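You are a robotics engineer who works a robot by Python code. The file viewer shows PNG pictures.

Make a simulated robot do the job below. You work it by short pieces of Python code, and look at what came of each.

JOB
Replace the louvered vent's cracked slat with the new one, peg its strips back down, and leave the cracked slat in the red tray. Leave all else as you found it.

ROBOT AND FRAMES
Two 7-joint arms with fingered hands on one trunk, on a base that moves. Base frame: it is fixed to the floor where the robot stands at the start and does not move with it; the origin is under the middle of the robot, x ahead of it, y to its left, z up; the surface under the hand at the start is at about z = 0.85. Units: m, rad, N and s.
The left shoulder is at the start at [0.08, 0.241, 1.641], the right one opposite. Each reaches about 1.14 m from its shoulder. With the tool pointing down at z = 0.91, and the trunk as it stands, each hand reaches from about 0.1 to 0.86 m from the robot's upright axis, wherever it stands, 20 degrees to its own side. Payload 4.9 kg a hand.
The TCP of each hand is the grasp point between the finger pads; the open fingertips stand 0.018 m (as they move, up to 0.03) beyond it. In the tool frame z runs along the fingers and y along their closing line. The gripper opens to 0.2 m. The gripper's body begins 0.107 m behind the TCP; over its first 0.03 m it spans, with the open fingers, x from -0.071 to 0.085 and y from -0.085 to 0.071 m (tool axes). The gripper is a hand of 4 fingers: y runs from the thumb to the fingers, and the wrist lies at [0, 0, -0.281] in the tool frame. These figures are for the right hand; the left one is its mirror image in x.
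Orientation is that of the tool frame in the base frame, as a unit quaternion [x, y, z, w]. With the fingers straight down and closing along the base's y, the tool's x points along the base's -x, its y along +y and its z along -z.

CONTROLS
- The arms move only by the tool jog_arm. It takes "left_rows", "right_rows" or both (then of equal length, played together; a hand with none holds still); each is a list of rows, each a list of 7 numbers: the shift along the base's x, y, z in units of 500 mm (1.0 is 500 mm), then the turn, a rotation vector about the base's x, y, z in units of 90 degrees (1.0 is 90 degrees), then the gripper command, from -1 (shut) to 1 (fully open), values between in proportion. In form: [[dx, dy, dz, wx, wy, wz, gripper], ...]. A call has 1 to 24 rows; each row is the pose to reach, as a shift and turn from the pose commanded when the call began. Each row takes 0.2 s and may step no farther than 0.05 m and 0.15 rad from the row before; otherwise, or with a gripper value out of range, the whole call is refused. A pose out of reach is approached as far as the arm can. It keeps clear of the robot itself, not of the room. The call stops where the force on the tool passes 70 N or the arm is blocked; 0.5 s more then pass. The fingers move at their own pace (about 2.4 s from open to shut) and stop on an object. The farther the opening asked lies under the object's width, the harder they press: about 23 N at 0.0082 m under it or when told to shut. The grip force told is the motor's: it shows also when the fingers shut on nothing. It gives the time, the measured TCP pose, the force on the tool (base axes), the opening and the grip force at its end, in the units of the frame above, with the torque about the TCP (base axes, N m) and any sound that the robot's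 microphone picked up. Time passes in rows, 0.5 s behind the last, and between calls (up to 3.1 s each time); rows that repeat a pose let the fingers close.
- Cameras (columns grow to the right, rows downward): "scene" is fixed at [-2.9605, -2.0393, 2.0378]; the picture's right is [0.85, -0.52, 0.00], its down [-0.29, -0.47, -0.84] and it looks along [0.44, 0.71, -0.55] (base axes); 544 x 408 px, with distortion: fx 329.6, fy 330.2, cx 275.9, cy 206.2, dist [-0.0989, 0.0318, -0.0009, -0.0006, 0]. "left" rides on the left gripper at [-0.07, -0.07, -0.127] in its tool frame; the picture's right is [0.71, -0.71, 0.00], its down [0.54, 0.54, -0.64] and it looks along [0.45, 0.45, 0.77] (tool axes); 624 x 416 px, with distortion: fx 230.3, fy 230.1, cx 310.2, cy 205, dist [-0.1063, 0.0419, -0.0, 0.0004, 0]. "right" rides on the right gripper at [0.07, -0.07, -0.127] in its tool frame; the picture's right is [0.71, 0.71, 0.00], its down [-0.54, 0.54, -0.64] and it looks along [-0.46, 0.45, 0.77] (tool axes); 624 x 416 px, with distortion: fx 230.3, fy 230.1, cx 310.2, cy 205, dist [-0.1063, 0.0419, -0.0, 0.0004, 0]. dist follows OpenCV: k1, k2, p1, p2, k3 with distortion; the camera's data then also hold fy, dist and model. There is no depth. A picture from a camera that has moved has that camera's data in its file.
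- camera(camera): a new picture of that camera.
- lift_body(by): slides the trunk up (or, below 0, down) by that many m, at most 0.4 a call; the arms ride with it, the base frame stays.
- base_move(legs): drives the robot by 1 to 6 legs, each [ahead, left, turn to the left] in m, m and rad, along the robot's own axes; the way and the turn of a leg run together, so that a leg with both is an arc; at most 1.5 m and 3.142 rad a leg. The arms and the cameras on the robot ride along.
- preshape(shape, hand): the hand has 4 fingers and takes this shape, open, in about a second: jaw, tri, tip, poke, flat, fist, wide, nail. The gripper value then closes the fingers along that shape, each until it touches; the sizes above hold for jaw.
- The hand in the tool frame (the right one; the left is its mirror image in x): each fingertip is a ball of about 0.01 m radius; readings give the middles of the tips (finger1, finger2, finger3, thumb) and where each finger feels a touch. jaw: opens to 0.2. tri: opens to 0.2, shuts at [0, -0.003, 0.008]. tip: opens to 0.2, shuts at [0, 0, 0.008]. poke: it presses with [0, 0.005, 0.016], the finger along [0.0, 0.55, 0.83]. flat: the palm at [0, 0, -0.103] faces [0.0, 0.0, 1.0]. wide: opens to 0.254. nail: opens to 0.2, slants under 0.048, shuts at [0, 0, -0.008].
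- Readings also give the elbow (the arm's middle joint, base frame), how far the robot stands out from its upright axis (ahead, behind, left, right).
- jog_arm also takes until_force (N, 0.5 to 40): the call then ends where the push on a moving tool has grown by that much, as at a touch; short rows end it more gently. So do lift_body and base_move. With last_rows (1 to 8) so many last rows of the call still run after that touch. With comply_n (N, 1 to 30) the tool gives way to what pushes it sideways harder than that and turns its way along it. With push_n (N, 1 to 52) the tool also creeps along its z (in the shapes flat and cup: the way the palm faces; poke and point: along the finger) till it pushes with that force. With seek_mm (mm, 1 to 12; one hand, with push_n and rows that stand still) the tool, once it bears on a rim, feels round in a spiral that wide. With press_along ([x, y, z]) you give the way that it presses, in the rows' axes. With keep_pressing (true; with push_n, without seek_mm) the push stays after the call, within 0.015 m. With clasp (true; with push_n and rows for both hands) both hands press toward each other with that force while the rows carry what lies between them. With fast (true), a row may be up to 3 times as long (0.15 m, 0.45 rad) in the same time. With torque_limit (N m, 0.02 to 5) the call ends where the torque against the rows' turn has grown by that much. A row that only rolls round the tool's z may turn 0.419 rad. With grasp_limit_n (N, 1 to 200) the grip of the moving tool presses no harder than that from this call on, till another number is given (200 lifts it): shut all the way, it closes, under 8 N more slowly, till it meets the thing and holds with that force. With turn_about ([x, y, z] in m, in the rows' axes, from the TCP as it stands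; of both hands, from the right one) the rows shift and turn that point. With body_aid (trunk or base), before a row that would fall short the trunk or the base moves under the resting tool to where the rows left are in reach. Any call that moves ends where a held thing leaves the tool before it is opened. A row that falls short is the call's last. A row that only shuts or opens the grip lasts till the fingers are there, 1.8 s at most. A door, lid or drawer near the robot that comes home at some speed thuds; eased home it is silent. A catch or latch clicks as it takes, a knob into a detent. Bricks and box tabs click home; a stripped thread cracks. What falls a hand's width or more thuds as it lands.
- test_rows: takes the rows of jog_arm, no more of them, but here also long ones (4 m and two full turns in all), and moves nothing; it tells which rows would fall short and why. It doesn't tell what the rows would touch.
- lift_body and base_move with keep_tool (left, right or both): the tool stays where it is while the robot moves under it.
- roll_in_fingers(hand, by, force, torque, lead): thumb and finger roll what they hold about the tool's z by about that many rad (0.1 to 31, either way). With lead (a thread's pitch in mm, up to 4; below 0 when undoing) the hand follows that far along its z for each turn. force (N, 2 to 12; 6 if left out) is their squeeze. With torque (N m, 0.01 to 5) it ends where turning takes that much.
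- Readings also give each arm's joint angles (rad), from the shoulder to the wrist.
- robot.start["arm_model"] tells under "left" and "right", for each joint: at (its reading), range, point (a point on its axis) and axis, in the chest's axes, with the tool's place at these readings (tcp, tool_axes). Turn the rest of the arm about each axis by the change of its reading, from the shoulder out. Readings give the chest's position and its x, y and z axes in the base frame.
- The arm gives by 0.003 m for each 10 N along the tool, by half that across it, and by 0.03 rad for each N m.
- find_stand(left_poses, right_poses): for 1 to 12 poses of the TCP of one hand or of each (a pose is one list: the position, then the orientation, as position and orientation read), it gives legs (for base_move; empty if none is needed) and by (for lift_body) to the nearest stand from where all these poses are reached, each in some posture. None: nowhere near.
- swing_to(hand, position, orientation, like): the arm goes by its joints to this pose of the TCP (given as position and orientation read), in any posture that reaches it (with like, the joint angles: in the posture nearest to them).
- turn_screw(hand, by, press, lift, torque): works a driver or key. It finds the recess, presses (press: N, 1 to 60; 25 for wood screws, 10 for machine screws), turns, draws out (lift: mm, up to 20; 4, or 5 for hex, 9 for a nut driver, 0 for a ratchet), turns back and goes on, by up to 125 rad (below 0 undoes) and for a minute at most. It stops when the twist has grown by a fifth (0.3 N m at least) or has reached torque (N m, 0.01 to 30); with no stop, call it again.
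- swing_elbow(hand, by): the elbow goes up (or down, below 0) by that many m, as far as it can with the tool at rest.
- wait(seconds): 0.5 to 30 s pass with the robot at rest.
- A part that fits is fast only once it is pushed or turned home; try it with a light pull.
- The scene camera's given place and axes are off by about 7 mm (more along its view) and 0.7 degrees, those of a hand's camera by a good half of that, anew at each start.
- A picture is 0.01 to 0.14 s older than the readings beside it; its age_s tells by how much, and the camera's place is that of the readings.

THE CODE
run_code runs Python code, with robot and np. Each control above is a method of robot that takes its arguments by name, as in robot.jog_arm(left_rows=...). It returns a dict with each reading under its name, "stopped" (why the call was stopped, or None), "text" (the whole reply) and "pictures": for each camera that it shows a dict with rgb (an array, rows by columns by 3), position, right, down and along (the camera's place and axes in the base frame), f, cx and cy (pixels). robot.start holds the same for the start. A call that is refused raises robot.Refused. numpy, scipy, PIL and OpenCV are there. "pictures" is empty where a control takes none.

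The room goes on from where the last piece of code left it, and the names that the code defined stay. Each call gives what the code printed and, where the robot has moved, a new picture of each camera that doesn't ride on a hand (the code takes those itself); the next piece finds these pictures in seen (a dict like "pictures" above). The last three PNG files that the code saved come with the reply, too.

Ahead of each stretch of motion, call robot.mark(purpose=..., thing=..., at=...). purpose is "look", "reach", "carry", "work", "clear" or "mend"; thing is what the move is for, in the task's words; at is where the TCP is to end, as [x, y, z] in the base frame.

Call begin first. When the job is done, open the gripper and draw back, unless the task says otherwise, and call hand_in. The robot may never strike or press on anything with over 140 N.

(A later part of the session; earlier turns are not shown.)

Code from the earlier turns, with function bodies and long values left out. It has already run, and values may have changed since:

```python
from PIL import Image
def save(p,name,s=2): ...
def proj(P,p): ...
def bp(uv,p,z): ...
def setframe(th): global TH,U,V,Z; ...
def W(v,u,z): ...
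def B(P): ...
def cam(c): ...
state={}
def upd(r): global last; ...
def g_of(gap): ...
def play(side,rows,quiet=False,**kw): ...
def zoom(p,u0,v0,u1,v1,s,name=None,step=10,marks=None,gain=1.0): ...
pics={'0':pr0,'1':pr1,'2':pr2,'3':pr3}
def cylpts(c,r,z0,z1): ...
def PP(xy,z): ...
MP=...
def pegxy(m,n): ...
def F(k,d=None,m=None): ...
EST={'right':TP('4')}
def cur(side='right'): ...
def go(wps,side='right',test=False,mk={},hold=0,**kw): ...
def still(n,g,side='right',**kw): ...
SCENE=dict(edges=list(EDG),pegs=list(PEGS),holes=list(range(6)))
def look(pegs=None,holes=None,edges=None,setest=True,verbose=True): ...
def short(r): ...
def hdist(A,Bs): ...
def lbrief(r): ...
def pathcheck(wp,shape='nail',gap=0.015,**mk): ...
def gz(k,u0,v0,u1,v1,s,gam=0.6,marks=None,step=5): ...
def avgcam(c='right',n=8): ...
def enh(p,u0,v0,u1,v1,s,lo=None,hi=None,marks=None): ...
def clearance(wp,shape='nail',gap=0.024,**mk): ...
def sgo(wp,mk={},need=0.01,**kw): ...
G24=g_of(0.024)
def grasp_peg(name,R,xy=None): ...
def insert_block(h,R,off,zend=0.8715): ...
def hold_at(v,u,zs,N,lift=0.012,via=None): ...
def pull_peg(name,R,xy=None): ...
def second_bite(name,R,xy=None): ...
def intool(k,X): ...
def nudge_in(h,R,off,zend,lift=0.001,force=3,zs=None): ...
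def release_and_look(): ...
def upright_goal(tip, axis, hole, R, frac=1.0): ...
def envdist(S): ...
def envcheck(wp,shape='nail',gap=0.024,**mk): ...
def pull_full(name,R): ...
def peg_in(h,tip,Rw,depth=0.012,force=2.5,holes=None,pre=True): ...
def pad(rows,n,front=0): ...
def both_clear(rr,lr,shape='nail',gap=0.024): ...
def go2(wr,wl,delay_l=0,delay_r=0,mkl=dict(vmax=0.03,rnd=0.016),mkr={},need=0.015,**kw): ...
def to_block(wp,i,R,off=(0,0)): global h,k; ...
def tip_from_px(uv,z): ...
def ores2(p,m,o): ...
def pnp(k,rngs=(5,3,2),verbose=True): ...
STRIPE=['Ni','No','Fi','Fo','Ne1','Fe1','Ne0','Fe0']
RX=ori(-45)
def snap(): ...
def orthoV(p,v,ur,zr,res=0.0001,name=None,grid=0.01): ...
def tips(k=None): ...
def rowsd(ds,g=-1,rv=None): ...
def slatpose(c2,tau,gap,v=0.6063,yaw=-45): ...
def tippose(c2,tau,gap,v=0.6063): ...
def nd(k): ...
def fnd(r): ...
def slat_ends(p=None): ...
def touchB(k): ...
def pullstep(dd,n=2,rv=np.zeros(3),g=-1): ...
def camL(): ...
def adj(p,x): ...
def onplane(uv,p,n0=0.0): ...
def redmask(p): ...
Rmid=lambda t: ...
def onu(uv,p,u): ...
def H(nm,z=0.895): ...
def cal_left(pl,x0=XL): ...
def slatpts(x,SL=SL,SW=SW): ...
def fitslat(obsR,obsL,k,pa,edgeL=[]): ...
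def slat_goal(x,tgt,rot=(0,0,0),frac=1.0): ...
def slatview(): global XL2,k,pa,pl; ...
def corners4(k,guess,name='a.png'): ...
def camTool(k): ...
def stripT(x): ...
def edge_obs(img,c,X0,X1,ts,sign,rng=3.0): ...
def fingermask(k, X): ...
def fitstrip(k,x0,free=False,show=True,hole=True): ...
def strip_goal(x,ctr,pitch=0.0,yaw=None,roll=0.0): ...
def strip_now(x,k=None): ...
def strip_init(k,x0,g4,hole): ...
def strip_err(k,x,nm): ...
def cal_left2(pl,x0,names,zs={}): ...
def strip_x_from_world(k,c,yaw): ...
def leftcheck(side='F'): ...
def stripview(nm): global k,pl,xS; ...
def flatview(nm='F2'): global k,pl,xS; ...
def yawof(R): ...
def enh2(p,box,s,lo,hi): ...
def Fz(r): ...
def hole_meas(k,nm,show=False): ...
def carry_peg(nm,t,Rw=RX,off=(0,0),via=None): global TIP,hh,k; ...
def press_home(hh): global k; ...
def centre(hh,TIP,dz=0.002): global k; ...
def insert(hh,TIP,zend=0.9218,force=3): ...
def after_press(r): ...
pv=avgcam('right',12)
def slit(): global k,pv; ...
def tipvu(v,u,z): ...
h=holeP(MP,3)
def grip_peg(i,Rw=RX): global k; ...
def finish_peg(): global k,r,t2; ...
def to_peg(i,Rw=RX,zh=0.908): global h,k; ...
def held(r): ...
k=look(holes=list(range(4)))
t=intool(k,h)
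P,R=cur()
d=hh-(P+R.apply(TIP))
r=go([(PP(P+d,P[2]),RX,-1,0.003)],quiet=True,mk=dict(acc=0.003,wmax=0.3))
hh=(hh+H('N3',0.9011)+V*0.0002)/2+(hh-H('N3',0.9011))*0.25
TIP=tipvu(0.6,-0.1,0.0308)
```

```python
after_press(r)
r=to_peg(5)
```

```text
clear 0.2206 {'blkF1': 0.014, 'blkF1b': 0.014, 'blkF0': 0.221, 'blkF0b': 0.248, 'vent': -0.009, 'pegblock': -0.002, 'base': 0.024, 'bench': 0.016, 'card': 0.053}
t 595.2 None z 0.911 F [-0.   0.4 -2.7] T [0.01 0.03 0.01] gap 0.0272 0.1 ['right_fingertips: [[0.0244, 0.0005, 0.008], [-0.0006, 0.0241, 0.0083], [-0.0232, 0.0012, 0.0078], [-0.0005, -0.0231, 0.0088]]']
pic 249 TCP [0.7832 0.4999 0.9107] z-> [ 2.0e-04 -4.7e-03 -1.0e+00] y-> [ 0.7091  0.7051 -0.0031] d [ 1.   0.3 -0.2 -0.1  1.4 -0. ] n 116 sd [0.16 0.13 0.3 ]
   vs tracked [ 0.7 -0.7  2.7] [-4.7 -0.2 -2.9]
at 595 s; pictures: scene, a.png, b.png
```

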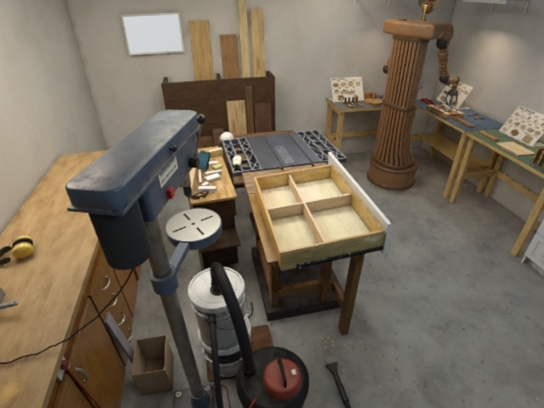

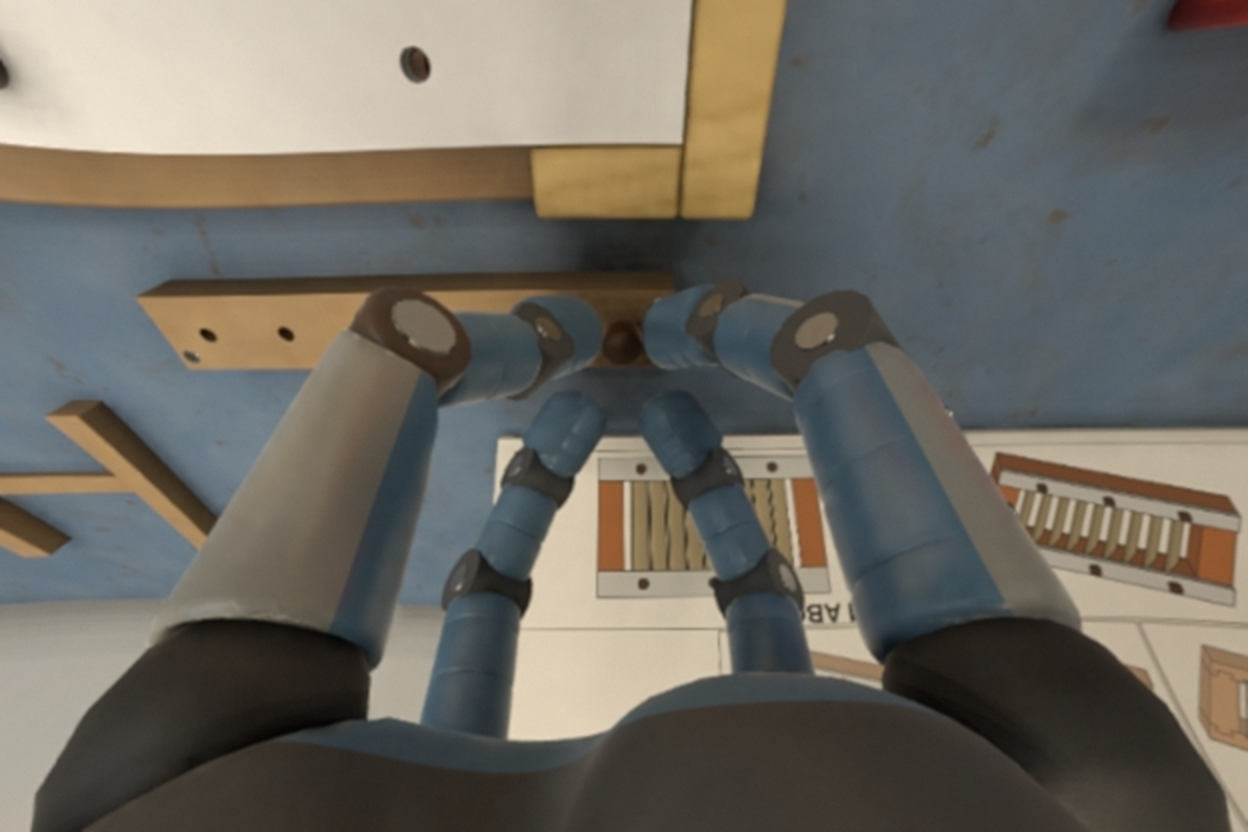

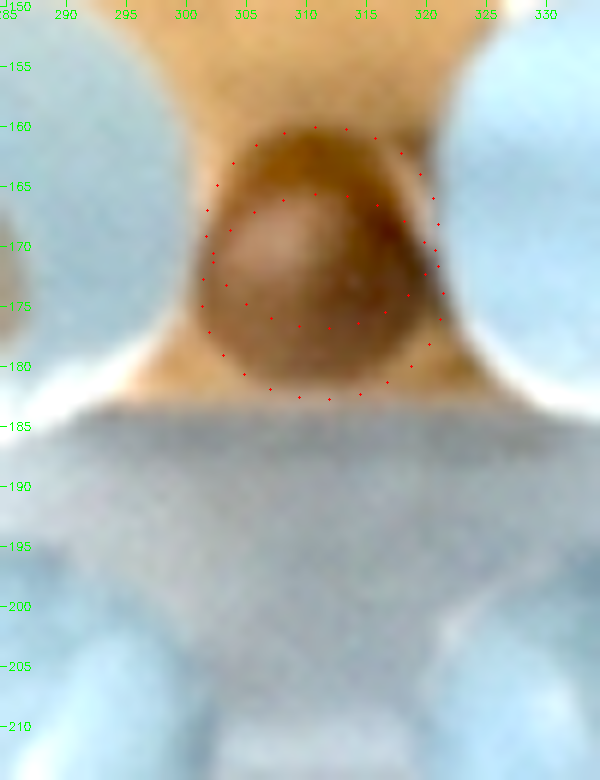

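```python
HF3=hole_meas(k,'F3')
ok,t=grip_peg(5)
if not ok:
    r=still(1,-1,quiet=True,grasp_limit_n=7); short(r); ok=held(r)
if ok:
    r=carry_peg('F3',t,off=(0,0)); print(avgcam('right',8)['f32'][162:180,308:313].mean(2).round().astype(int))
```

```text
F3 strip hole offset [-0.18  0.55  0.  ] r 3.7 rms 0.06
t 596.4 None z 0.8876 F [ 0.3 -0.8  0.9] T [0.02 0.02 0.  ] gap 0.0273 0.0 ['right_fingertips: [[0.0244, 0.0005, 0.008], [-0.0006, 0.0241, 0.0083], [-0.0232, 0.0012, 0.0078], [-0.0005, -0.0231, 0.0088]]', 'right_touch: [-, -, -, [-0.0026, -0.0252, 0.0197]]']
pic 250 TCP [0.7828 0.5004 0.8881] z-> [ 0.0014  0.0038 -1.    ] y-> [0.7044 0.7098 0.0037] d [ 0.9  0.6  0.2  1.  -2.2 -1.5] n 115 sd [0.15 0.13 0.26]
   vs tracked [ 0.4 -0.2  0.3] [ 3.8 -1.5  3.8]
block hole in tool [ 0.4 -0.2 19. ]
t 597.3 None z 0.8895 F [-0.1  0.1  0.8] T [0.04 0.03 0.02] gap 0.0056 5.3 ['right_fingertips: [[0.0156, -0.0002, 0.0093], [0.0005, 0.0181, 0.0082], [-0.017, -0.0001, 0.0094], [0.0001, -0.0141, 0.0096]]', 'right_touch: [[0.0098, -0.0013, 0.0144], [0.0, 0.0104, 0.0087], [-0.0093, 0.0001, 0.0099], [-0.001, -0.0059, 0.0097]]']
pic 251 TCP [0.7826 0.501  0.8893] z-> [-5.e-04  4.e-03 -1.e+00] y-> [0.7031 0.711  0.0025] d [ 1.1  0.5 -0.5  0.7  0.1  0.4] n 129 sd [0.14 0.13 0.26]
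   vs tracked [-0.2  0.6  1.2] [0.2 1.9 1.8]
block hole in tool [-0.3 -0.5 20.2]
t 597.7 None z 0.8877 F [-0.5 -0.1  0.8] T [-0.02 -0.02  0.01] gap 0.0107 7.1 ['right_fingertips: [[0.0138, 0.0001, 0.0081], [0.0007, 0.0169, 0.0066], [-0.0155, -0.0002, 0.0079], [0.0003, -0.0142, 0.0083]]', 'right_touch: [[0.007, 0.0, 0.008], [0.0004, 0.0087, 0.0075], [-0.0087, 0.0005, 0.0077], [-0.001, -0.0062, 0.0085]]']
clear 0.292
t 600.4 None z 0.9388 F [ 0.   0.  -0.3] T [-0.01 -0.   -0.03] gap 0.0108 6.9 ['right_fingertips: [[0.0138, 0.0001, 0.0081], [0.0007, 0.0169, 0.0066], [-0.0155, -0.0002, 0.0079], [0.0003, -0.0142, 0.0083]]', 'right_touch: [[0.0063, 0.0009, 0.0084], [0.0006, 0.0099, 0.0071], [-0.0087, 0.0002, 0.0074], [-0.0001, -0.0062, 0.0077]]']
pic 252 TCP [0.6901 0.4492 0.939 ] z-> [-0.0033 -0.001  -1.    ] y-> [ 0.7097  0.7045 -0.003 ] d [ 0.4  0.8  0.1 -0.  -0.5 -0.4] n 114 sd [0.21 0.14 0.21]
   vs tracked [-0.3 -1.2 -0.6] [-1.   3.3 -3.7]
hole in tool [ 0.4  0.9 37.9]
[[108 103 101 100  98]
 [106 106 104 102  99]
 [ 95 100  96  89  86]
 [ 77  83  72  59  57]
 [ 61  63  52  41  44]
 [ 54  57  52  45  45]
 [ 50  57  59  51  45]
 [ 44  48  54  52  43]
 [ 39  38  40  41  36]
 [ 37  35  33  31  30]
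 [ 35  35  32  28  28]
 [ 34  33  32  27  25]
 [ 33  32  31  26  23]
 [ 32  31  30  25  22]
 [ 32  31  29  25  20]
 [ 33  30  30  25  20]
 [ 32  31  29  25  20]
 [ 33  32  29  24  20]]
at 600 s; pictures: scene, c.png, a.png, b.png
```

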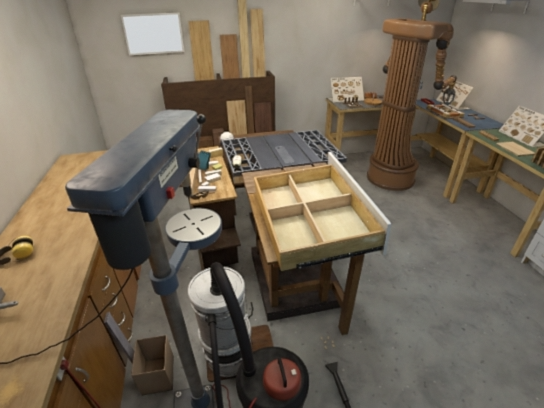

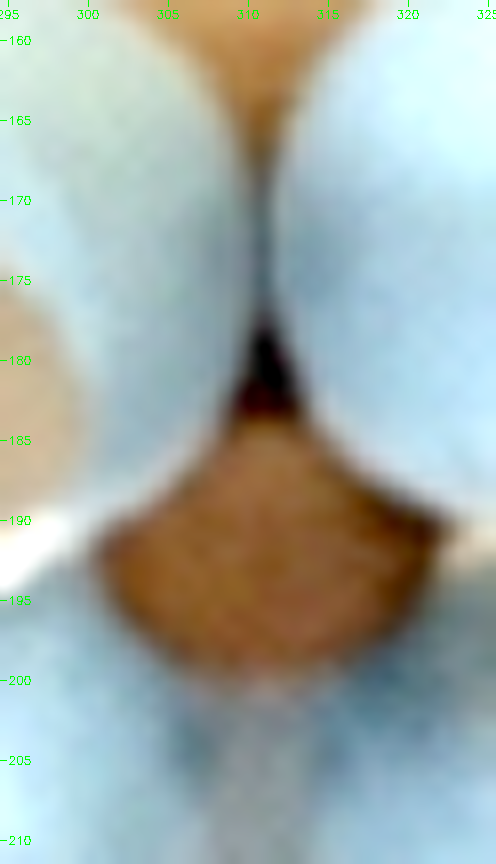

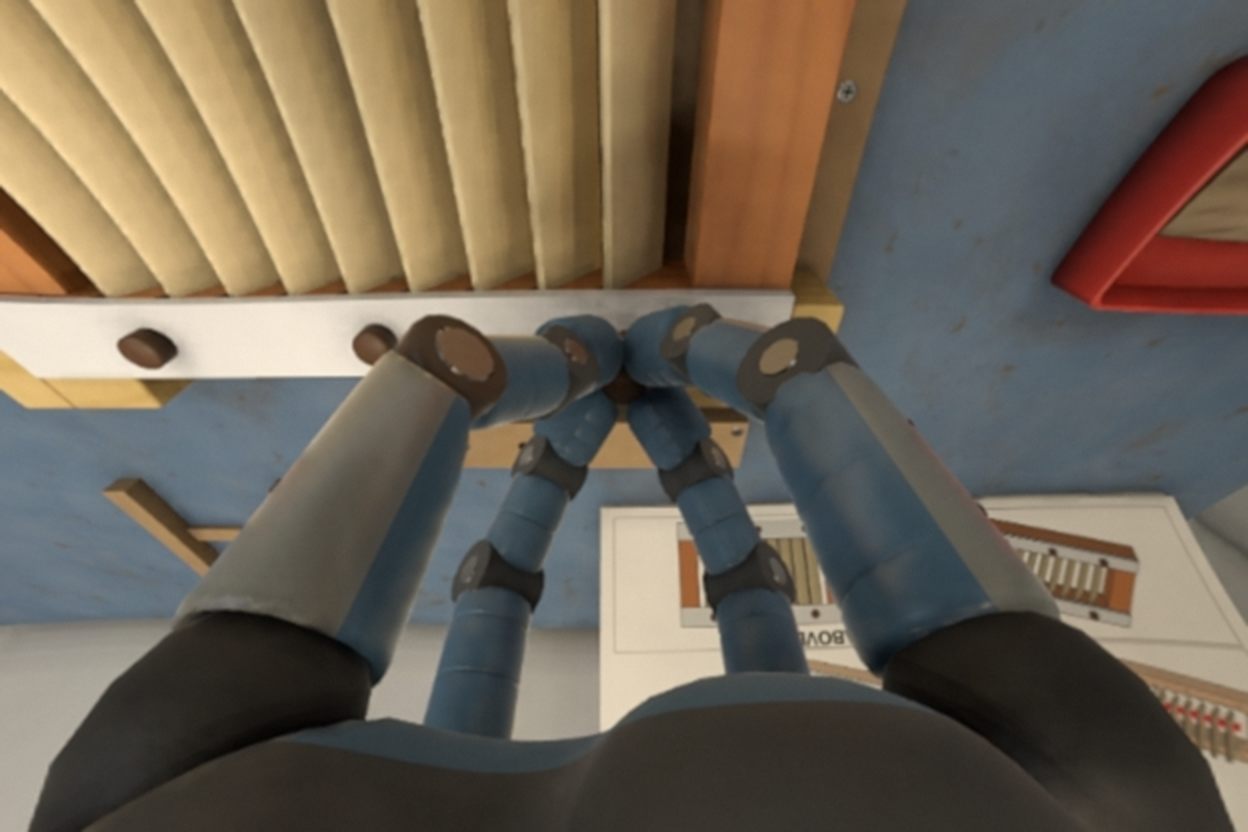

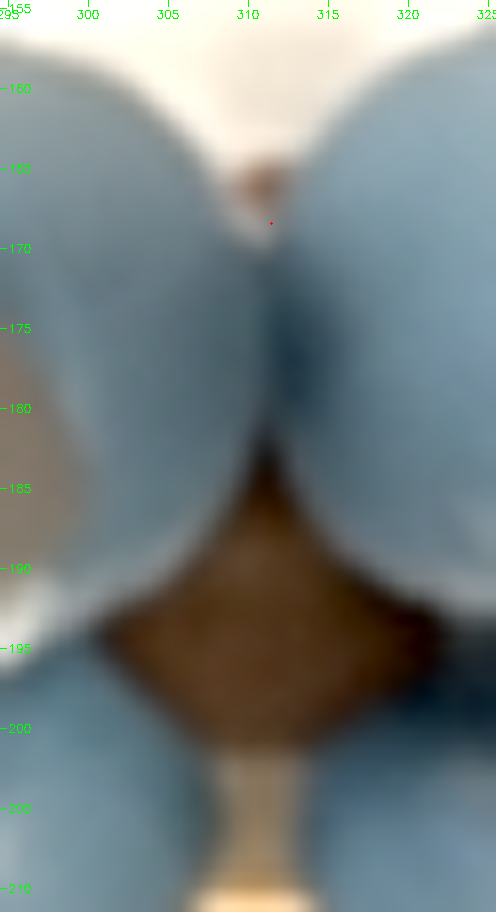

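```python
hh=H('F3',0.9011)+U*0.0002-V*0.0001
TIP=tipvu(0.1,-0.1,0.0308)
finish_peg()
```

```text
t 601.2 None z 0.9337 F [-0.5 -0.1 -0.3] T [-0.03 -0.01 -0.03] gap 0.0108 7.3 ['right_fingertips: [[0.0138, 0.0001, 0.0081], [0.0007, 0.0169, 0.0066], [-0.0155, -0.0002, 0.0079], [0.0003, -0.0142, 0.0083]]', 'right_touch: [[0.0069, 0.0014, 0.0078], [0.0007, 0.0092, 0.0069], [-0.0081, 0.0001, 0.008], [0.0005, -0.0058, 0.008]]']
pic 253 TCP [0.6897 0.4513 0.9345] z-> [-0.0062 -0.0021 -1.    ] y-> [ 0.7098  0.7044 -0.0059] d [-1.   0.9  0.5  0.2  1.4 -0.8] n 107 sd [0.23 0.16 0.27]
   vs tracked [-0.5  0.8  0.1] [-1.1  3.  -0.1]
hole in tool [-1.1 -0.1 33.4]
tip to hole [ 0.6 -0.8 -2.6]
t 603.6 stopped in row 7 (right hand): the force on the tool changed by as much as was asked; the commanded pose now lies on the row's line, as far along as the tool got z 0.922 F [-1.4  0.3 -0.8] T [ 0.01  0.08 -0.01] gap 0.0108 6.8 ['right_fingertips: [[0.0149, -0.001, 0.0079], [0.0007, 0.0169, 0.0066], [-0.0155, -0.0002, 0.0079], [0.0003, -0.0142, 0.0083]]', 'right_touch: [[0.0068, 0.0009, 0.0078], [0.0001, 0.0104, 0.007], [-0.0095, 0.0005, 0.0085], [-0.0004, -0.0064, 0.0089]]']
pic 254 TCP [0.6909 0.4511 0.9233] z-> [-0.0076 -0.0023 -1.    ] y-> [ 0.7095  0.7047 -0.007 ] d [-0.2  0.3  1.3 -0.3  1.9 -0.2] n 112 sd [0.23 0.14 0.25]
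   vs tracked [ 1.5 -0.   1.3] [-1.3  3.2 -1.7]
[-0.1 -0.8 22.2]
t 607.1 None z 0.9334 F [0.2 0.1 0.6] T [-0.03 -0.01  0.01] gap 0.0 4.9 ['right_fingertips: [[0.0106, 0.0011, 0.0091], [-0.0008, 0.0124, 0.009], [-0.0113, 0.0, 0.0086], [0.0, -0.01, 0.0088]]']
t 608.4 None z 0.9283 F [-1.2 -0.1 16.1] T [0.01 0.   0.02] gap 0.0 4.7 ['right_fingertips: [[0.0107, 0.0011, 0.0095], [-0.0008, 0.0124, 0.009], [-0.0113, 0.0, 0.0086], [0.0, -0.01, 0.0088]]', 'right_touch: [[0.006, 0.0007, 0.0125], [-0.0003, 0.0062, 0.0112], [-0.0058, -0.0003, 0.0119], -]']
end force [-2.9, 0.6, 25.1]
pic 256 TCP [0.6912 0.4513 0.9295] z-> [ 6.e-04  3.e-04 -1.e+00] y-> [7.100e-01 7.042e-01 7.000e-04] d [-0.1 -0.1  0.5  1.3  0.6 -0. ] n 100 sd [0.21 0.15 0.25]
   vs tracked [ 1.  -1.1  1.2] [0.8 1.3 0.3]
at 608 s; pictures: scene, b.png, c.png
```

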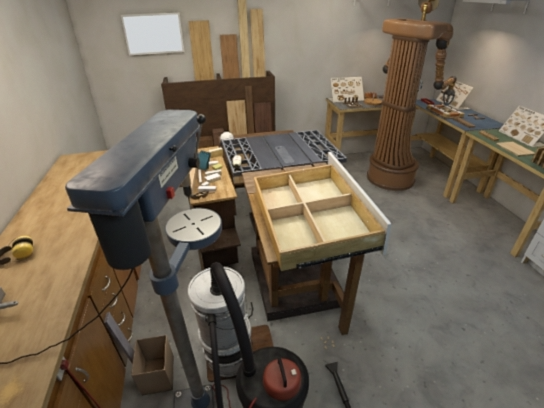

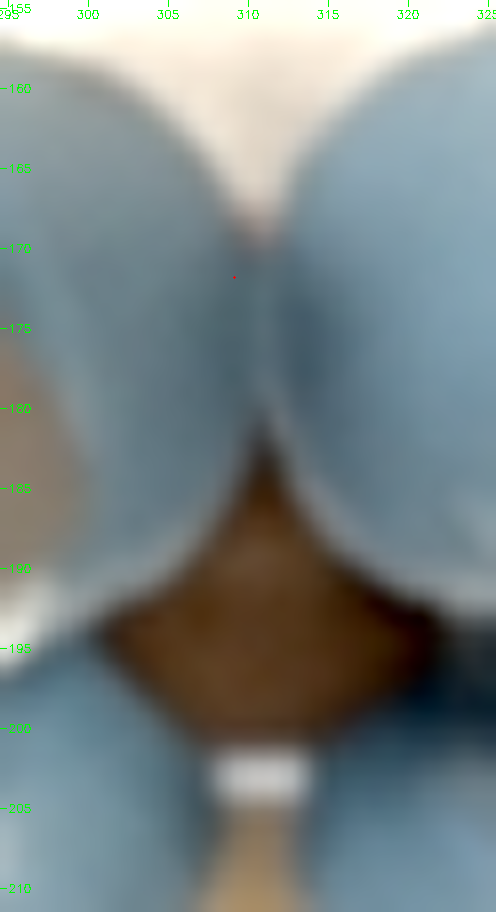

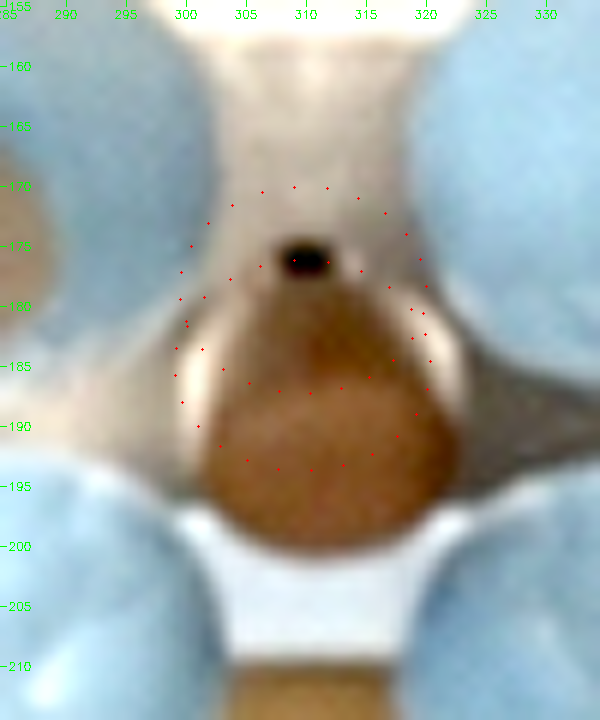

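```python
robot.mark(purpose='work',thing='peg, pressing it home',at=PP(hh,0.925).tolist())
d=-V*0.0015-U*0.0008
r=play('right',[np.r_[d*f/0.5,0,0,0,-1] for f in (0.5,1,1)],quiet=True,push_n=10); short(r); print(r['right_ft_force'])
if 'snap' not in r['text']:
    r=still(6,-1,quiet=True,push_n=30); short(r); print(r['right_ft_force'])
k=look()
```

```text
t 609.2 None z 0.9274 F [0.2 0.3 7.1] T [ 0.03 -0.02  0.  ] gap 0.0 5.7 ['right_fingertips: [[0.0107, 0.0011, 0.0095], [-0.0008, 0.0124, 0.009], [-0.0113, 0.0, 0.0086], [0.0, -0.01, 0.0088]]', 'heard: snap']
[0.3, 0.2, 7.1]
pic 257 TCP [0.6899 0.4498 0.9277] z-> [-0.0038  0.0011 -1.    ] y-> [ 0.7095  0.7047 -0.0019] d [-0.1  1.   0.1  0.6  1.1  0.9] n 103 sd [0.21 0.15 0.26]
   vs tracked [-1.3 -1.5 -1.9] [0.8 4.4 0.7]
at 609 s; pictures: scene
```

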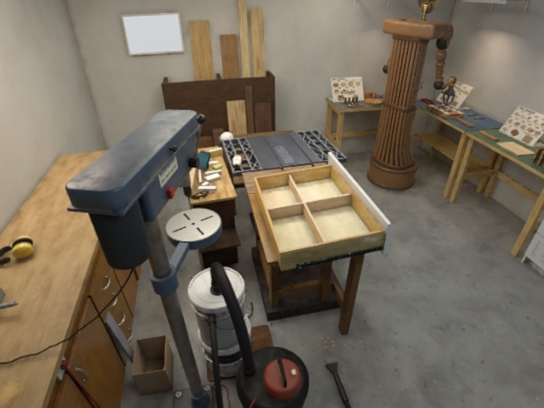

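```python
r=still(4,-1,quiet=True,push_n=25); short(r); print(r['right_ft_force'])
k=look()
```

```text
t 610.2 None z 0.9241 F [-2.4 -1.9 20.3] T [-0.    0.01  0.  ] gap 0.0 5.1 ['right_fingertips: [[0.0098, 0.0002, 0.0096], [-0.0004, 0.0104, 0.0073], [-0.0113, 0.0, 0.0086], [0.0, -0.01, 0.0088]]', 'right_touch: [[0.0064, -0.0005, 0.012], [0.0001, 0.0061, 0.0109], [-0.0054, -0.0005, 0.0124], -]']
[-4.4, -1.6, 25.5]
pic 258 TCP [0.6901 0.45   0.9258] z-> [-1.7e-03 -4.0e-04 -1.0e+00] y-> [ 0.71    0.7042 -0.0015] d [ 0.   0.4  0.5  0.6  0.2 -0. ] n 100 sd [0.21 0.15 0.25]
   vs tracked [0.1 0.7 1.7] [1.6 1.2 0.3]
at 610 s; pictures: scene
```

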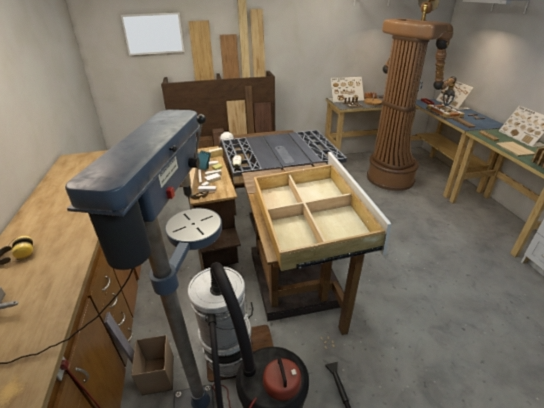

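```python
after_press(r); P,R=cur(); xy=pegxy(MP,'F3')
robot.mark(purpose='reach',thing='peg, for a light pull to check it',at=PP(xy,0.901).tolist())
r=go([(PP(xy,0.943),RX,g_of(0.04),0.015)],quiet=True,grasp_limit_n=200); short(r)
k=look(); Image.fromarray(enh(pics[k],285,145,335,205,14,marks=proj(cylpts(xy,MP['rP'],0.9021,0.9104)[::2],F(k)))).save('c.png'); save(pics[k],'b.png',2)
r=upd(robot.preshape(shape='nail',hand='right')); state['rightg']=1.0; short(r)
P,R=cur()
r=go([(PP(xy,0.935),RX,g_of(0.06),0.002),(PP(xy,0.922),RX,G24,0.004),(PP(xy,0.912),RX,G24,0.004)],quiet=True,mk=dict(acc=0.004,wmax=0.3,rnd=0.004),until_force=6); short(r)
k=look(); save(pics[k],'a.png',2); print(intool(k,PP(xy,0.9011)))
```

```text
t 611.3 None z 0.9427 F [-1.3 -0.   0.4] T [ 0.01 -0.02 -0.01] gap 0.0371 0.1 ['right_fingertips: [[0.0271, 0.0003, 0.0078], [0.0, 0.029, 0.0078], [-0.0265, -0.0007, 0.0079], [0.0002, -0.0281, 0.0081]]']
pic 259 TCP [0.6872 0.4496 0.9451] z-> [ 1.e-04 -9.e-04 -1.e+00] y-> [ 7.103e-01  7.039e-01 -5.000e-04] d [-0.1  0.6  1.7 -0.1 -0.8 -0.3] n 140 sd [0.29 0.16 0.23]
   vs tracked [-3.1 -0.6  2.1] [-0.9 -0.1 -4.5]
t 612.2 None z 0.9423 F [ 0.5  0.2 -0.3] T [-0.02 -0.03  0.01] gap 0.1877 0.1 ['right_fingertips: [[0.1408, -0.0011, -0.008], [0.0, 0.1085, 0.0081], [-0.1414, 0.0006, -0.0092], [0.0004, -0.1078, 0.0084]]']
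t 615.1 None z 0.9114 F [0.2 0.9 0. ] T [ 0.05 -0.02  0.01] gap 0.0386 0.1 ['right_fingertips: [[0.141, -0.0008, -0.0086], [0.0, 0.0225, -0.0079], [-0.1446, -0.0004, -0.0136], [-0.0003, -0.0278, -0.0077]]']
pic 260 TCP [0.6919 0.4499 0.9121] z-> [-0.0043 -0.0019 -1.    ] y-> [ 0.7037  0.7105 -0.0043] d [-0.2  0.1  0.4 -0.7  2.4 -0.7] n 154 sd [0.2  0.12 0.22]
   vs tracked [ 1.5 -0.3  0.1] [-1.9  4.3  4.8]
[ 1.3 -0.9 11. ]
at 615 s; pictures: scene, c.png, b.png, a.png
```

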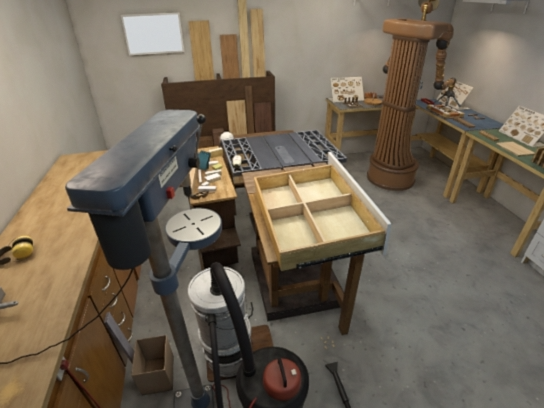

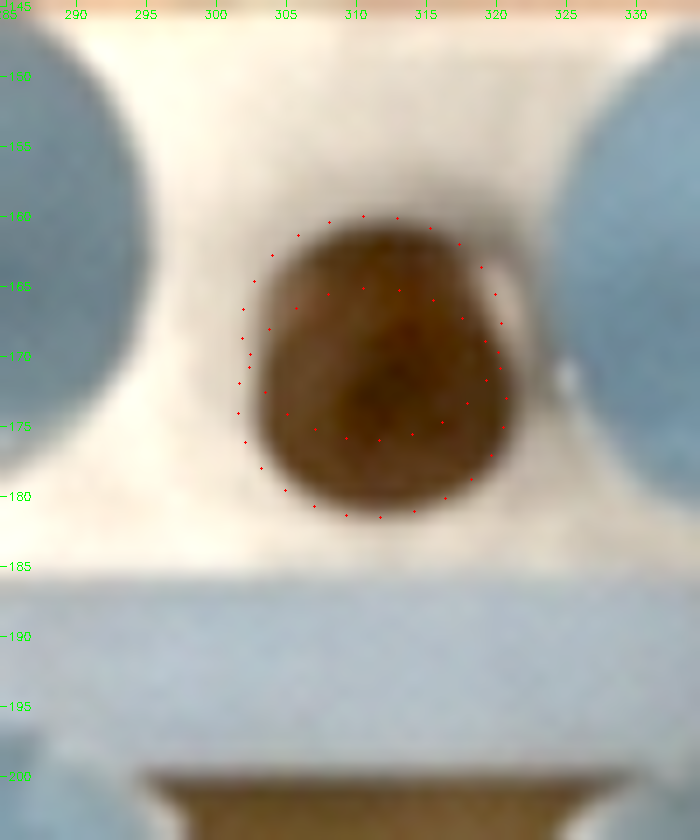

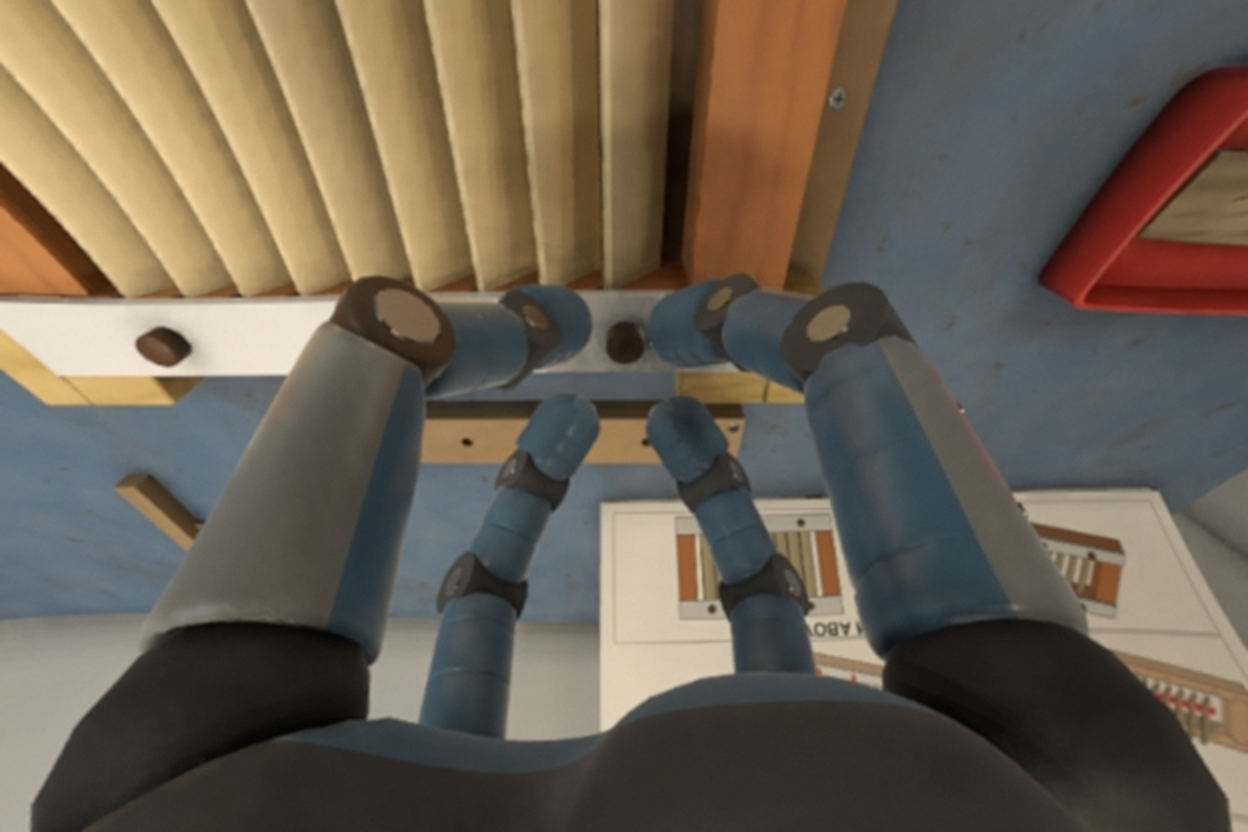

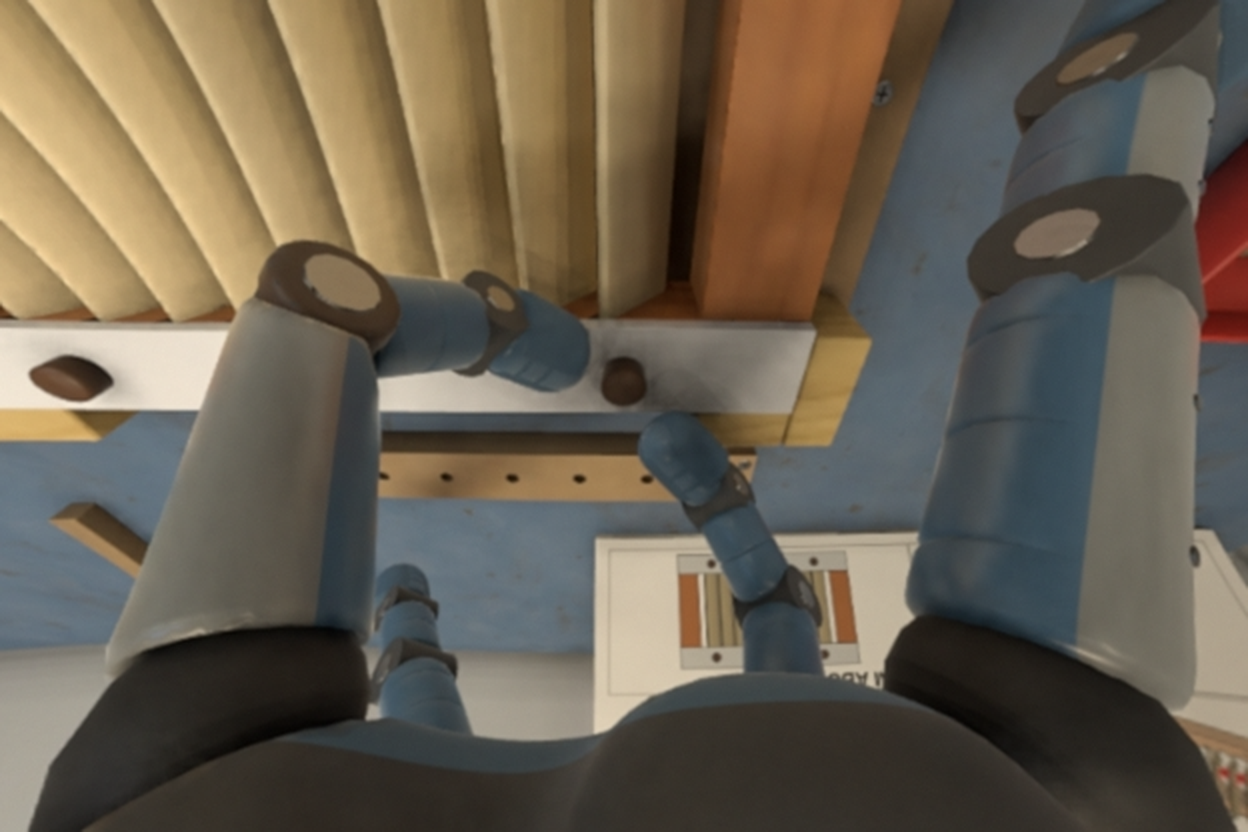

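```python
r=go([(PP(xy,0.9012),RX,G24,0.005)],quiet=True,mk=dict(acc=0.004,wmax=0.3)); short(r)
robot.mark(purpose='work',thing='peg, a light pull to check it',at=PP(xy,0.903).tolist())
r=still(2,-1,quiet=True,grasp_limit_n=14,push_n=3); short(r)
k0=look()
for i in range(5):
    dz=float(np.clip((r['right_ft_force'][2]+2.5)*0.0004,0.0007,0.003))
    r=play('right',[[0,0,dz/0.5,0,0,0,-1]],quiet=True); short(r)
    if r['right_ft_force'][2]<-2 or 'pop' in r['text'] or r['stopped']: break
k=look(); Image.fromarray(np.hstack([enh(pics[kk],285,170,335,225,10,marks=proj(cylpts(xy,MP['rP'],0.9021,0.9104)[::2],F(kk))) for kk in (k0,k)])).save('c.png')
```

```text
t 616.2 None z 0.9012 F [0.2 0.5 3. ] T [-0.01  0.05 -0.02] gap 0.0245 0.0 ['right_fingertips: [[0.1458, 0.0001, -0.0119], [0.0006, 0.0224, -0.0086], [-0.1448, -0.0002, -0.0118], [-0.0003, -0.0208, -0.0078]]', 'right_touch: [-, [-0.0006, 0.0211, 0.0029], -, [0.0001, -0.0207, 0.001]]']
t 617.1 None z 0.9008 F [ 0.1 -0.1  3.1] T [ 0.01  0.03 -0.02] gap 0.0141 14.2 ['right_fingertips: [[0.1458, 0.0001, -0.0119], [0.0008, 0.0164, -0.0089], [-0.1427, 0.0001, -0.0108], [0.0005, -0.0162, -0.0085]]', 'right_touch: [-, [0.001, 0.0086, -0.0062], -, [0.0001, -0.0096, -0.0057]]']
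pic 261 TCP [0.6911 0.451  0.9022] z-> [ 3.6e-03 -2.0e-04 -1.0e+00] y-> [0.708  0.7062 0.0024] d [-0.6  0.4  1.2 -1.4  1.8 -1.3] n 138 sd [0.21 0.12 0.21]
   vs tracked [ 0.8 -0.2  1.4] [-2.7  3.2 -2.3]
t 617.8 None z 0.8997 F [ 0.8 -1.2 -0.7] T [0.01 0.01 0.  ] gap 0.0134 14.2 ['right_fingertips: [[0.1288, -0.001, -0.0003], [-0.0001, 0.0152, -0.0097], [-0.126, 0.0, 0.0021], [0.0003, -0.0155, -0.0091]]', 'right_touch: [-, [-0.0002, 0.0077, -0.0076], -, [-0.0013, -0.0084, -0.0067]]']
t 618.4 None z 0.9007 F [ 1.   0.3 -1.8] T [-0.    0.01  0.  ] gap 0.0129 13.7 ['right_fingertips: [[0.1162, -0.0002, 0.0055], [-0.0001, 0.0152, -0.0097], [-0.126, 0.0, 0.0021], [0.0003, -0.0155, -0.0091]]', 'right_touch: [-, [0.0004, 0.0079, -0.007], -, [-0.0006, -0.0078, -0.0073]]']
t 618.9 None z 0.9011 F [ 0.5  0.3 -1.8] T [0. 0. 0.] gap 0.0126 13.6 ['right_fingertips: [[0.1149, -0.0004, 0.0061], [-0.0001, 0.0152, -0.0097], [-0.127, -0.0004, 0.0013], [0.0003, -0.0155, -0.0091]]', 'right_touch: [-, [0.0005, 0.0083, -0.0063], -, [-0.0013, -0.0081, -0.0068]]']
t 619.4 None z 0.9008 F [ 0.2  0.9 -2.6] T [ 0.02 -0.   -0.07] gap 0.0125 14.2 ['right_fingertips: [[0.1149, -0.0004, 0.0061], [-0.0001, 0.0152, -0.0097], [-0.127, -0.0004, 0.0013], [0.0003, -0.0155, -0.0091]]', 'right_touch: [-, [0.0008, 0.008, -0.0076], -, [-0.0014, -0.0083, -0.0073]]']
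pic 262 TCP [0.6899 0.4503 0.903 ] z-> [ 0.0024 -0.     -1.    ] y-> [0.7078 0.7064 0.0017] d [ 0.2 -0.1  1.7 -0.5  1.3 -0.7] n 130 sd [0.2  0.12 0.21]
   vs tracked [-1.2 -0.7  0.9] [0.2 1.2 0.3]
at 619 s; pictures: scene, c.png
```

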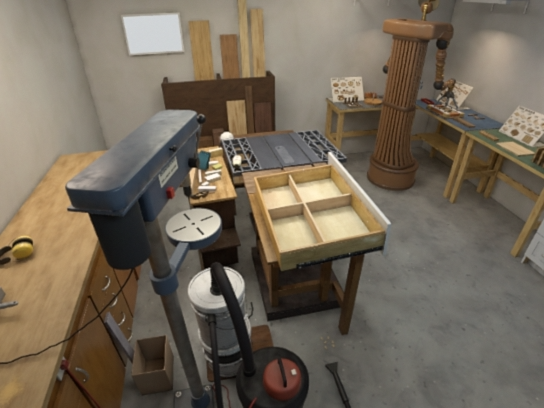

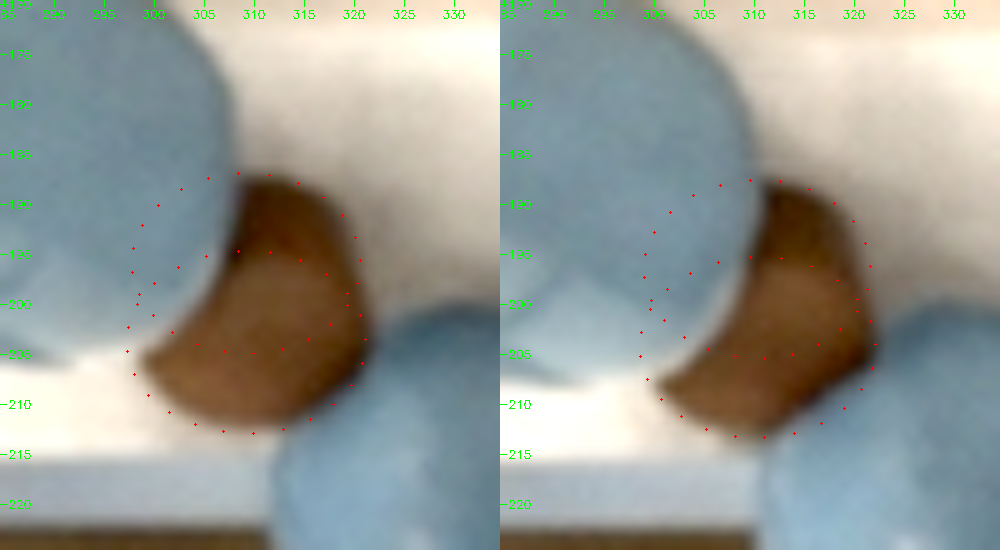

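```python
P,R=cur(); Pend=W(0.60,0.35,1.06)
robot.mark(purpose='clear',thing='louvered vent',at=Pend.tolist())
r=play('right',[[0,0,-0.001/0.5,0,0,0,-1],[0,0,-0.001/0.5,0,0,0,g_of(0.036)]],quiet=True,grasp_limit_n=200); short(r)
r=still(1,g_of(0.036),quiet=True) if r['right_finger_gap']<0.024 else r
if r['right_finger_gap']>=0.024:
    EST['right']=(P,R)
    wp=[(P+Z*0.03,R,g_of(0.04),0.015),(P+Z*0.07-V*0.015-U*0.015,RX,g_of(0.1),0.025),(Pend,RX,1.0,0.025)]
    r=go(wp,quiet=True,mk=dict(rnd=0.02)); short(r)
k=snap(); pv=avgcam('right',6); save(pv,'a.png',2); pl=cam('left'); save(pl,'l.png',2)
```

```text
t 621.3 None z 0.9011 F [-0.3  0.6  0. ] T [-0.01 -0.   -0.01] gap 0.0354 0.0 ['right_fingertips: [[0.1394, 0.0004, -0.0068], [-0.0002, 0.0262, -0.0082], [-0.1409, -0.0008, -0.0088], [0.0001, -0.0275, -0.0083]]']
t 624.1 None z 1.0561 F [ 0.1 -0.6  0.5] T [ 0.02  0.03 -0.01] gap 0.1309 0.1 ['right_fingertips: [[0.1459, 0.0002, -0.0124], [0.0001, 0.0758, 0.0088], [-0.1465, 0.0002, -0.0127], [0.0, -0.0742, 0.0077]]']
at 625 s; pictures: scene, a.png, l.png
```

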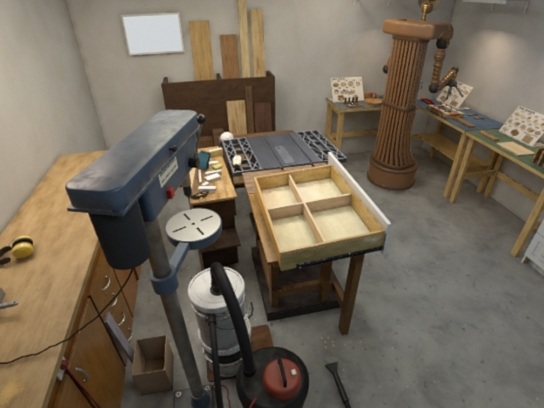

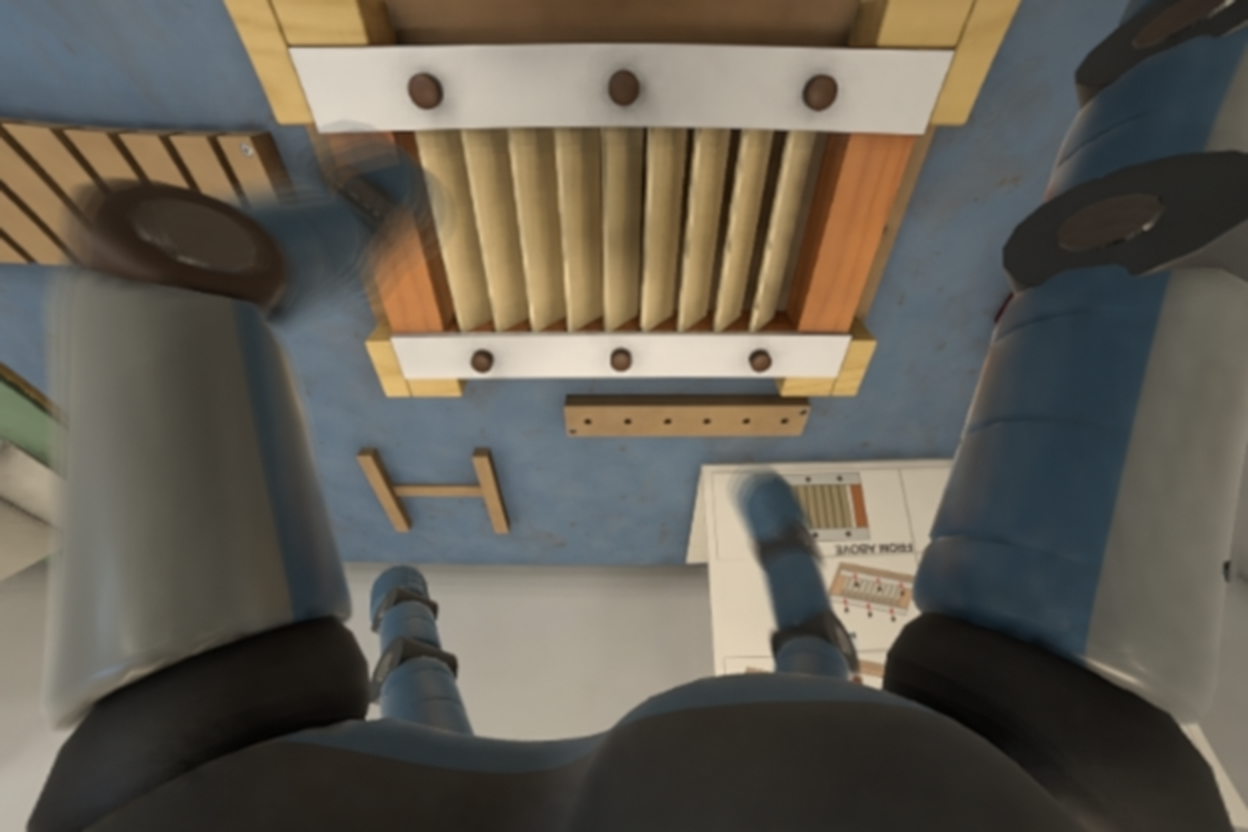

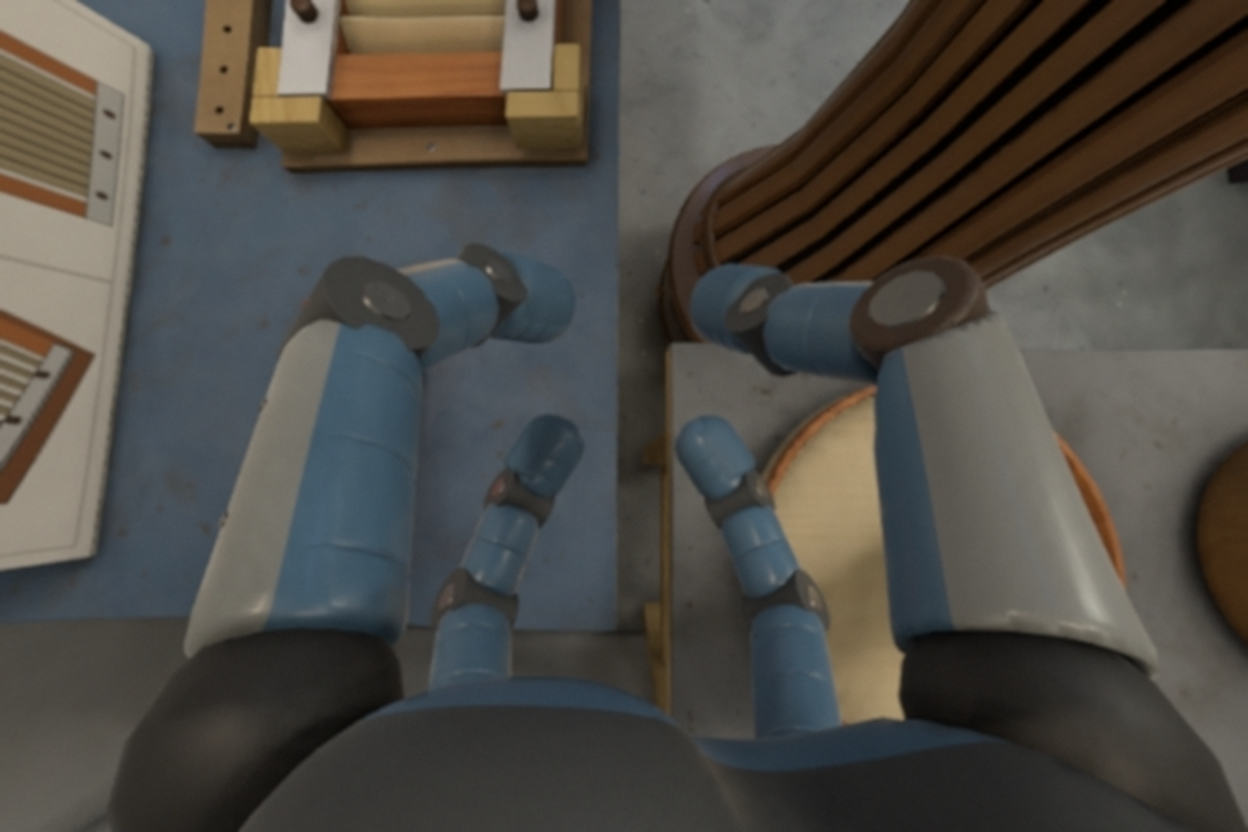

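```python
k=look(holes=range(6),edges=SCENE['edges']+STRIPE); pv=avgcam('right',8); p=F(k); save(pv,'a.png',2)
ims=[]
for nm in ['N1','N2','N3','F1','F2','F3']:
    xy=pegxy(MP,nm); uv=proj(PP(xy,0.906),p).round().astype(int)
    ims.append(enh(pv,uv[0]-14,uv[1]-14,uv[0]+14,uv[1]+14,12,marks=proj(cylpts(xy,MP['rP'],0.9021,0.9104)[::2],p)))
Image.fromarray(np.vstack([np.hstack(ims[:3]),np.hstack(ims[3:])])).save('b.png')
# side views of the near pegs and far pegs taken during the last carries
ims=[]
for kk,nm in [('243','N1'),('252','F1'),('260','F2'),('260','F3')]:
    xy=pegxy(MP,nm); uv=proj(PP(xy,0.906),F(kk)).round().astype(int)
    ims.append(enh(pics[kk],uv[0]-24,uv[1]-16,uv[0]+24,uv[1]+16,10,marks=proj(cylpts(xy,MP['rP'],0.9021,0.9104)[::2],F(kk))))
tray=[W(a,b,0.875) for a,b in [(0.609,0.671),(0.692,0.666),(0.704,0.866),(0.620,0.871)]]
im=zoom(pics['243'],460,190,620,286,6,None,50,marks=proj(np.array(tray),F('243')))
Image.fromarray(np.vstack([np.hstack(ims[:2]),np.hstack(ims[2:]),im])).save('c.png')
```

```text
pic 264 TCP [0.6003 0.3491 1.0581] z-> [ 0.0109  0.0044 -0.9999] y-> [0.7064 0.7077 0.0109] d [-0.4  0.1  1.5 -0.4 -0.2  0.7] n 351 sd [0.24 0.33 0.11]
   vs tracked [ 0.3 -0.9 -1.9] [  4.4 -10.9   0.9]
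at 625 s; pictures: a.png, b.png, c.png
```

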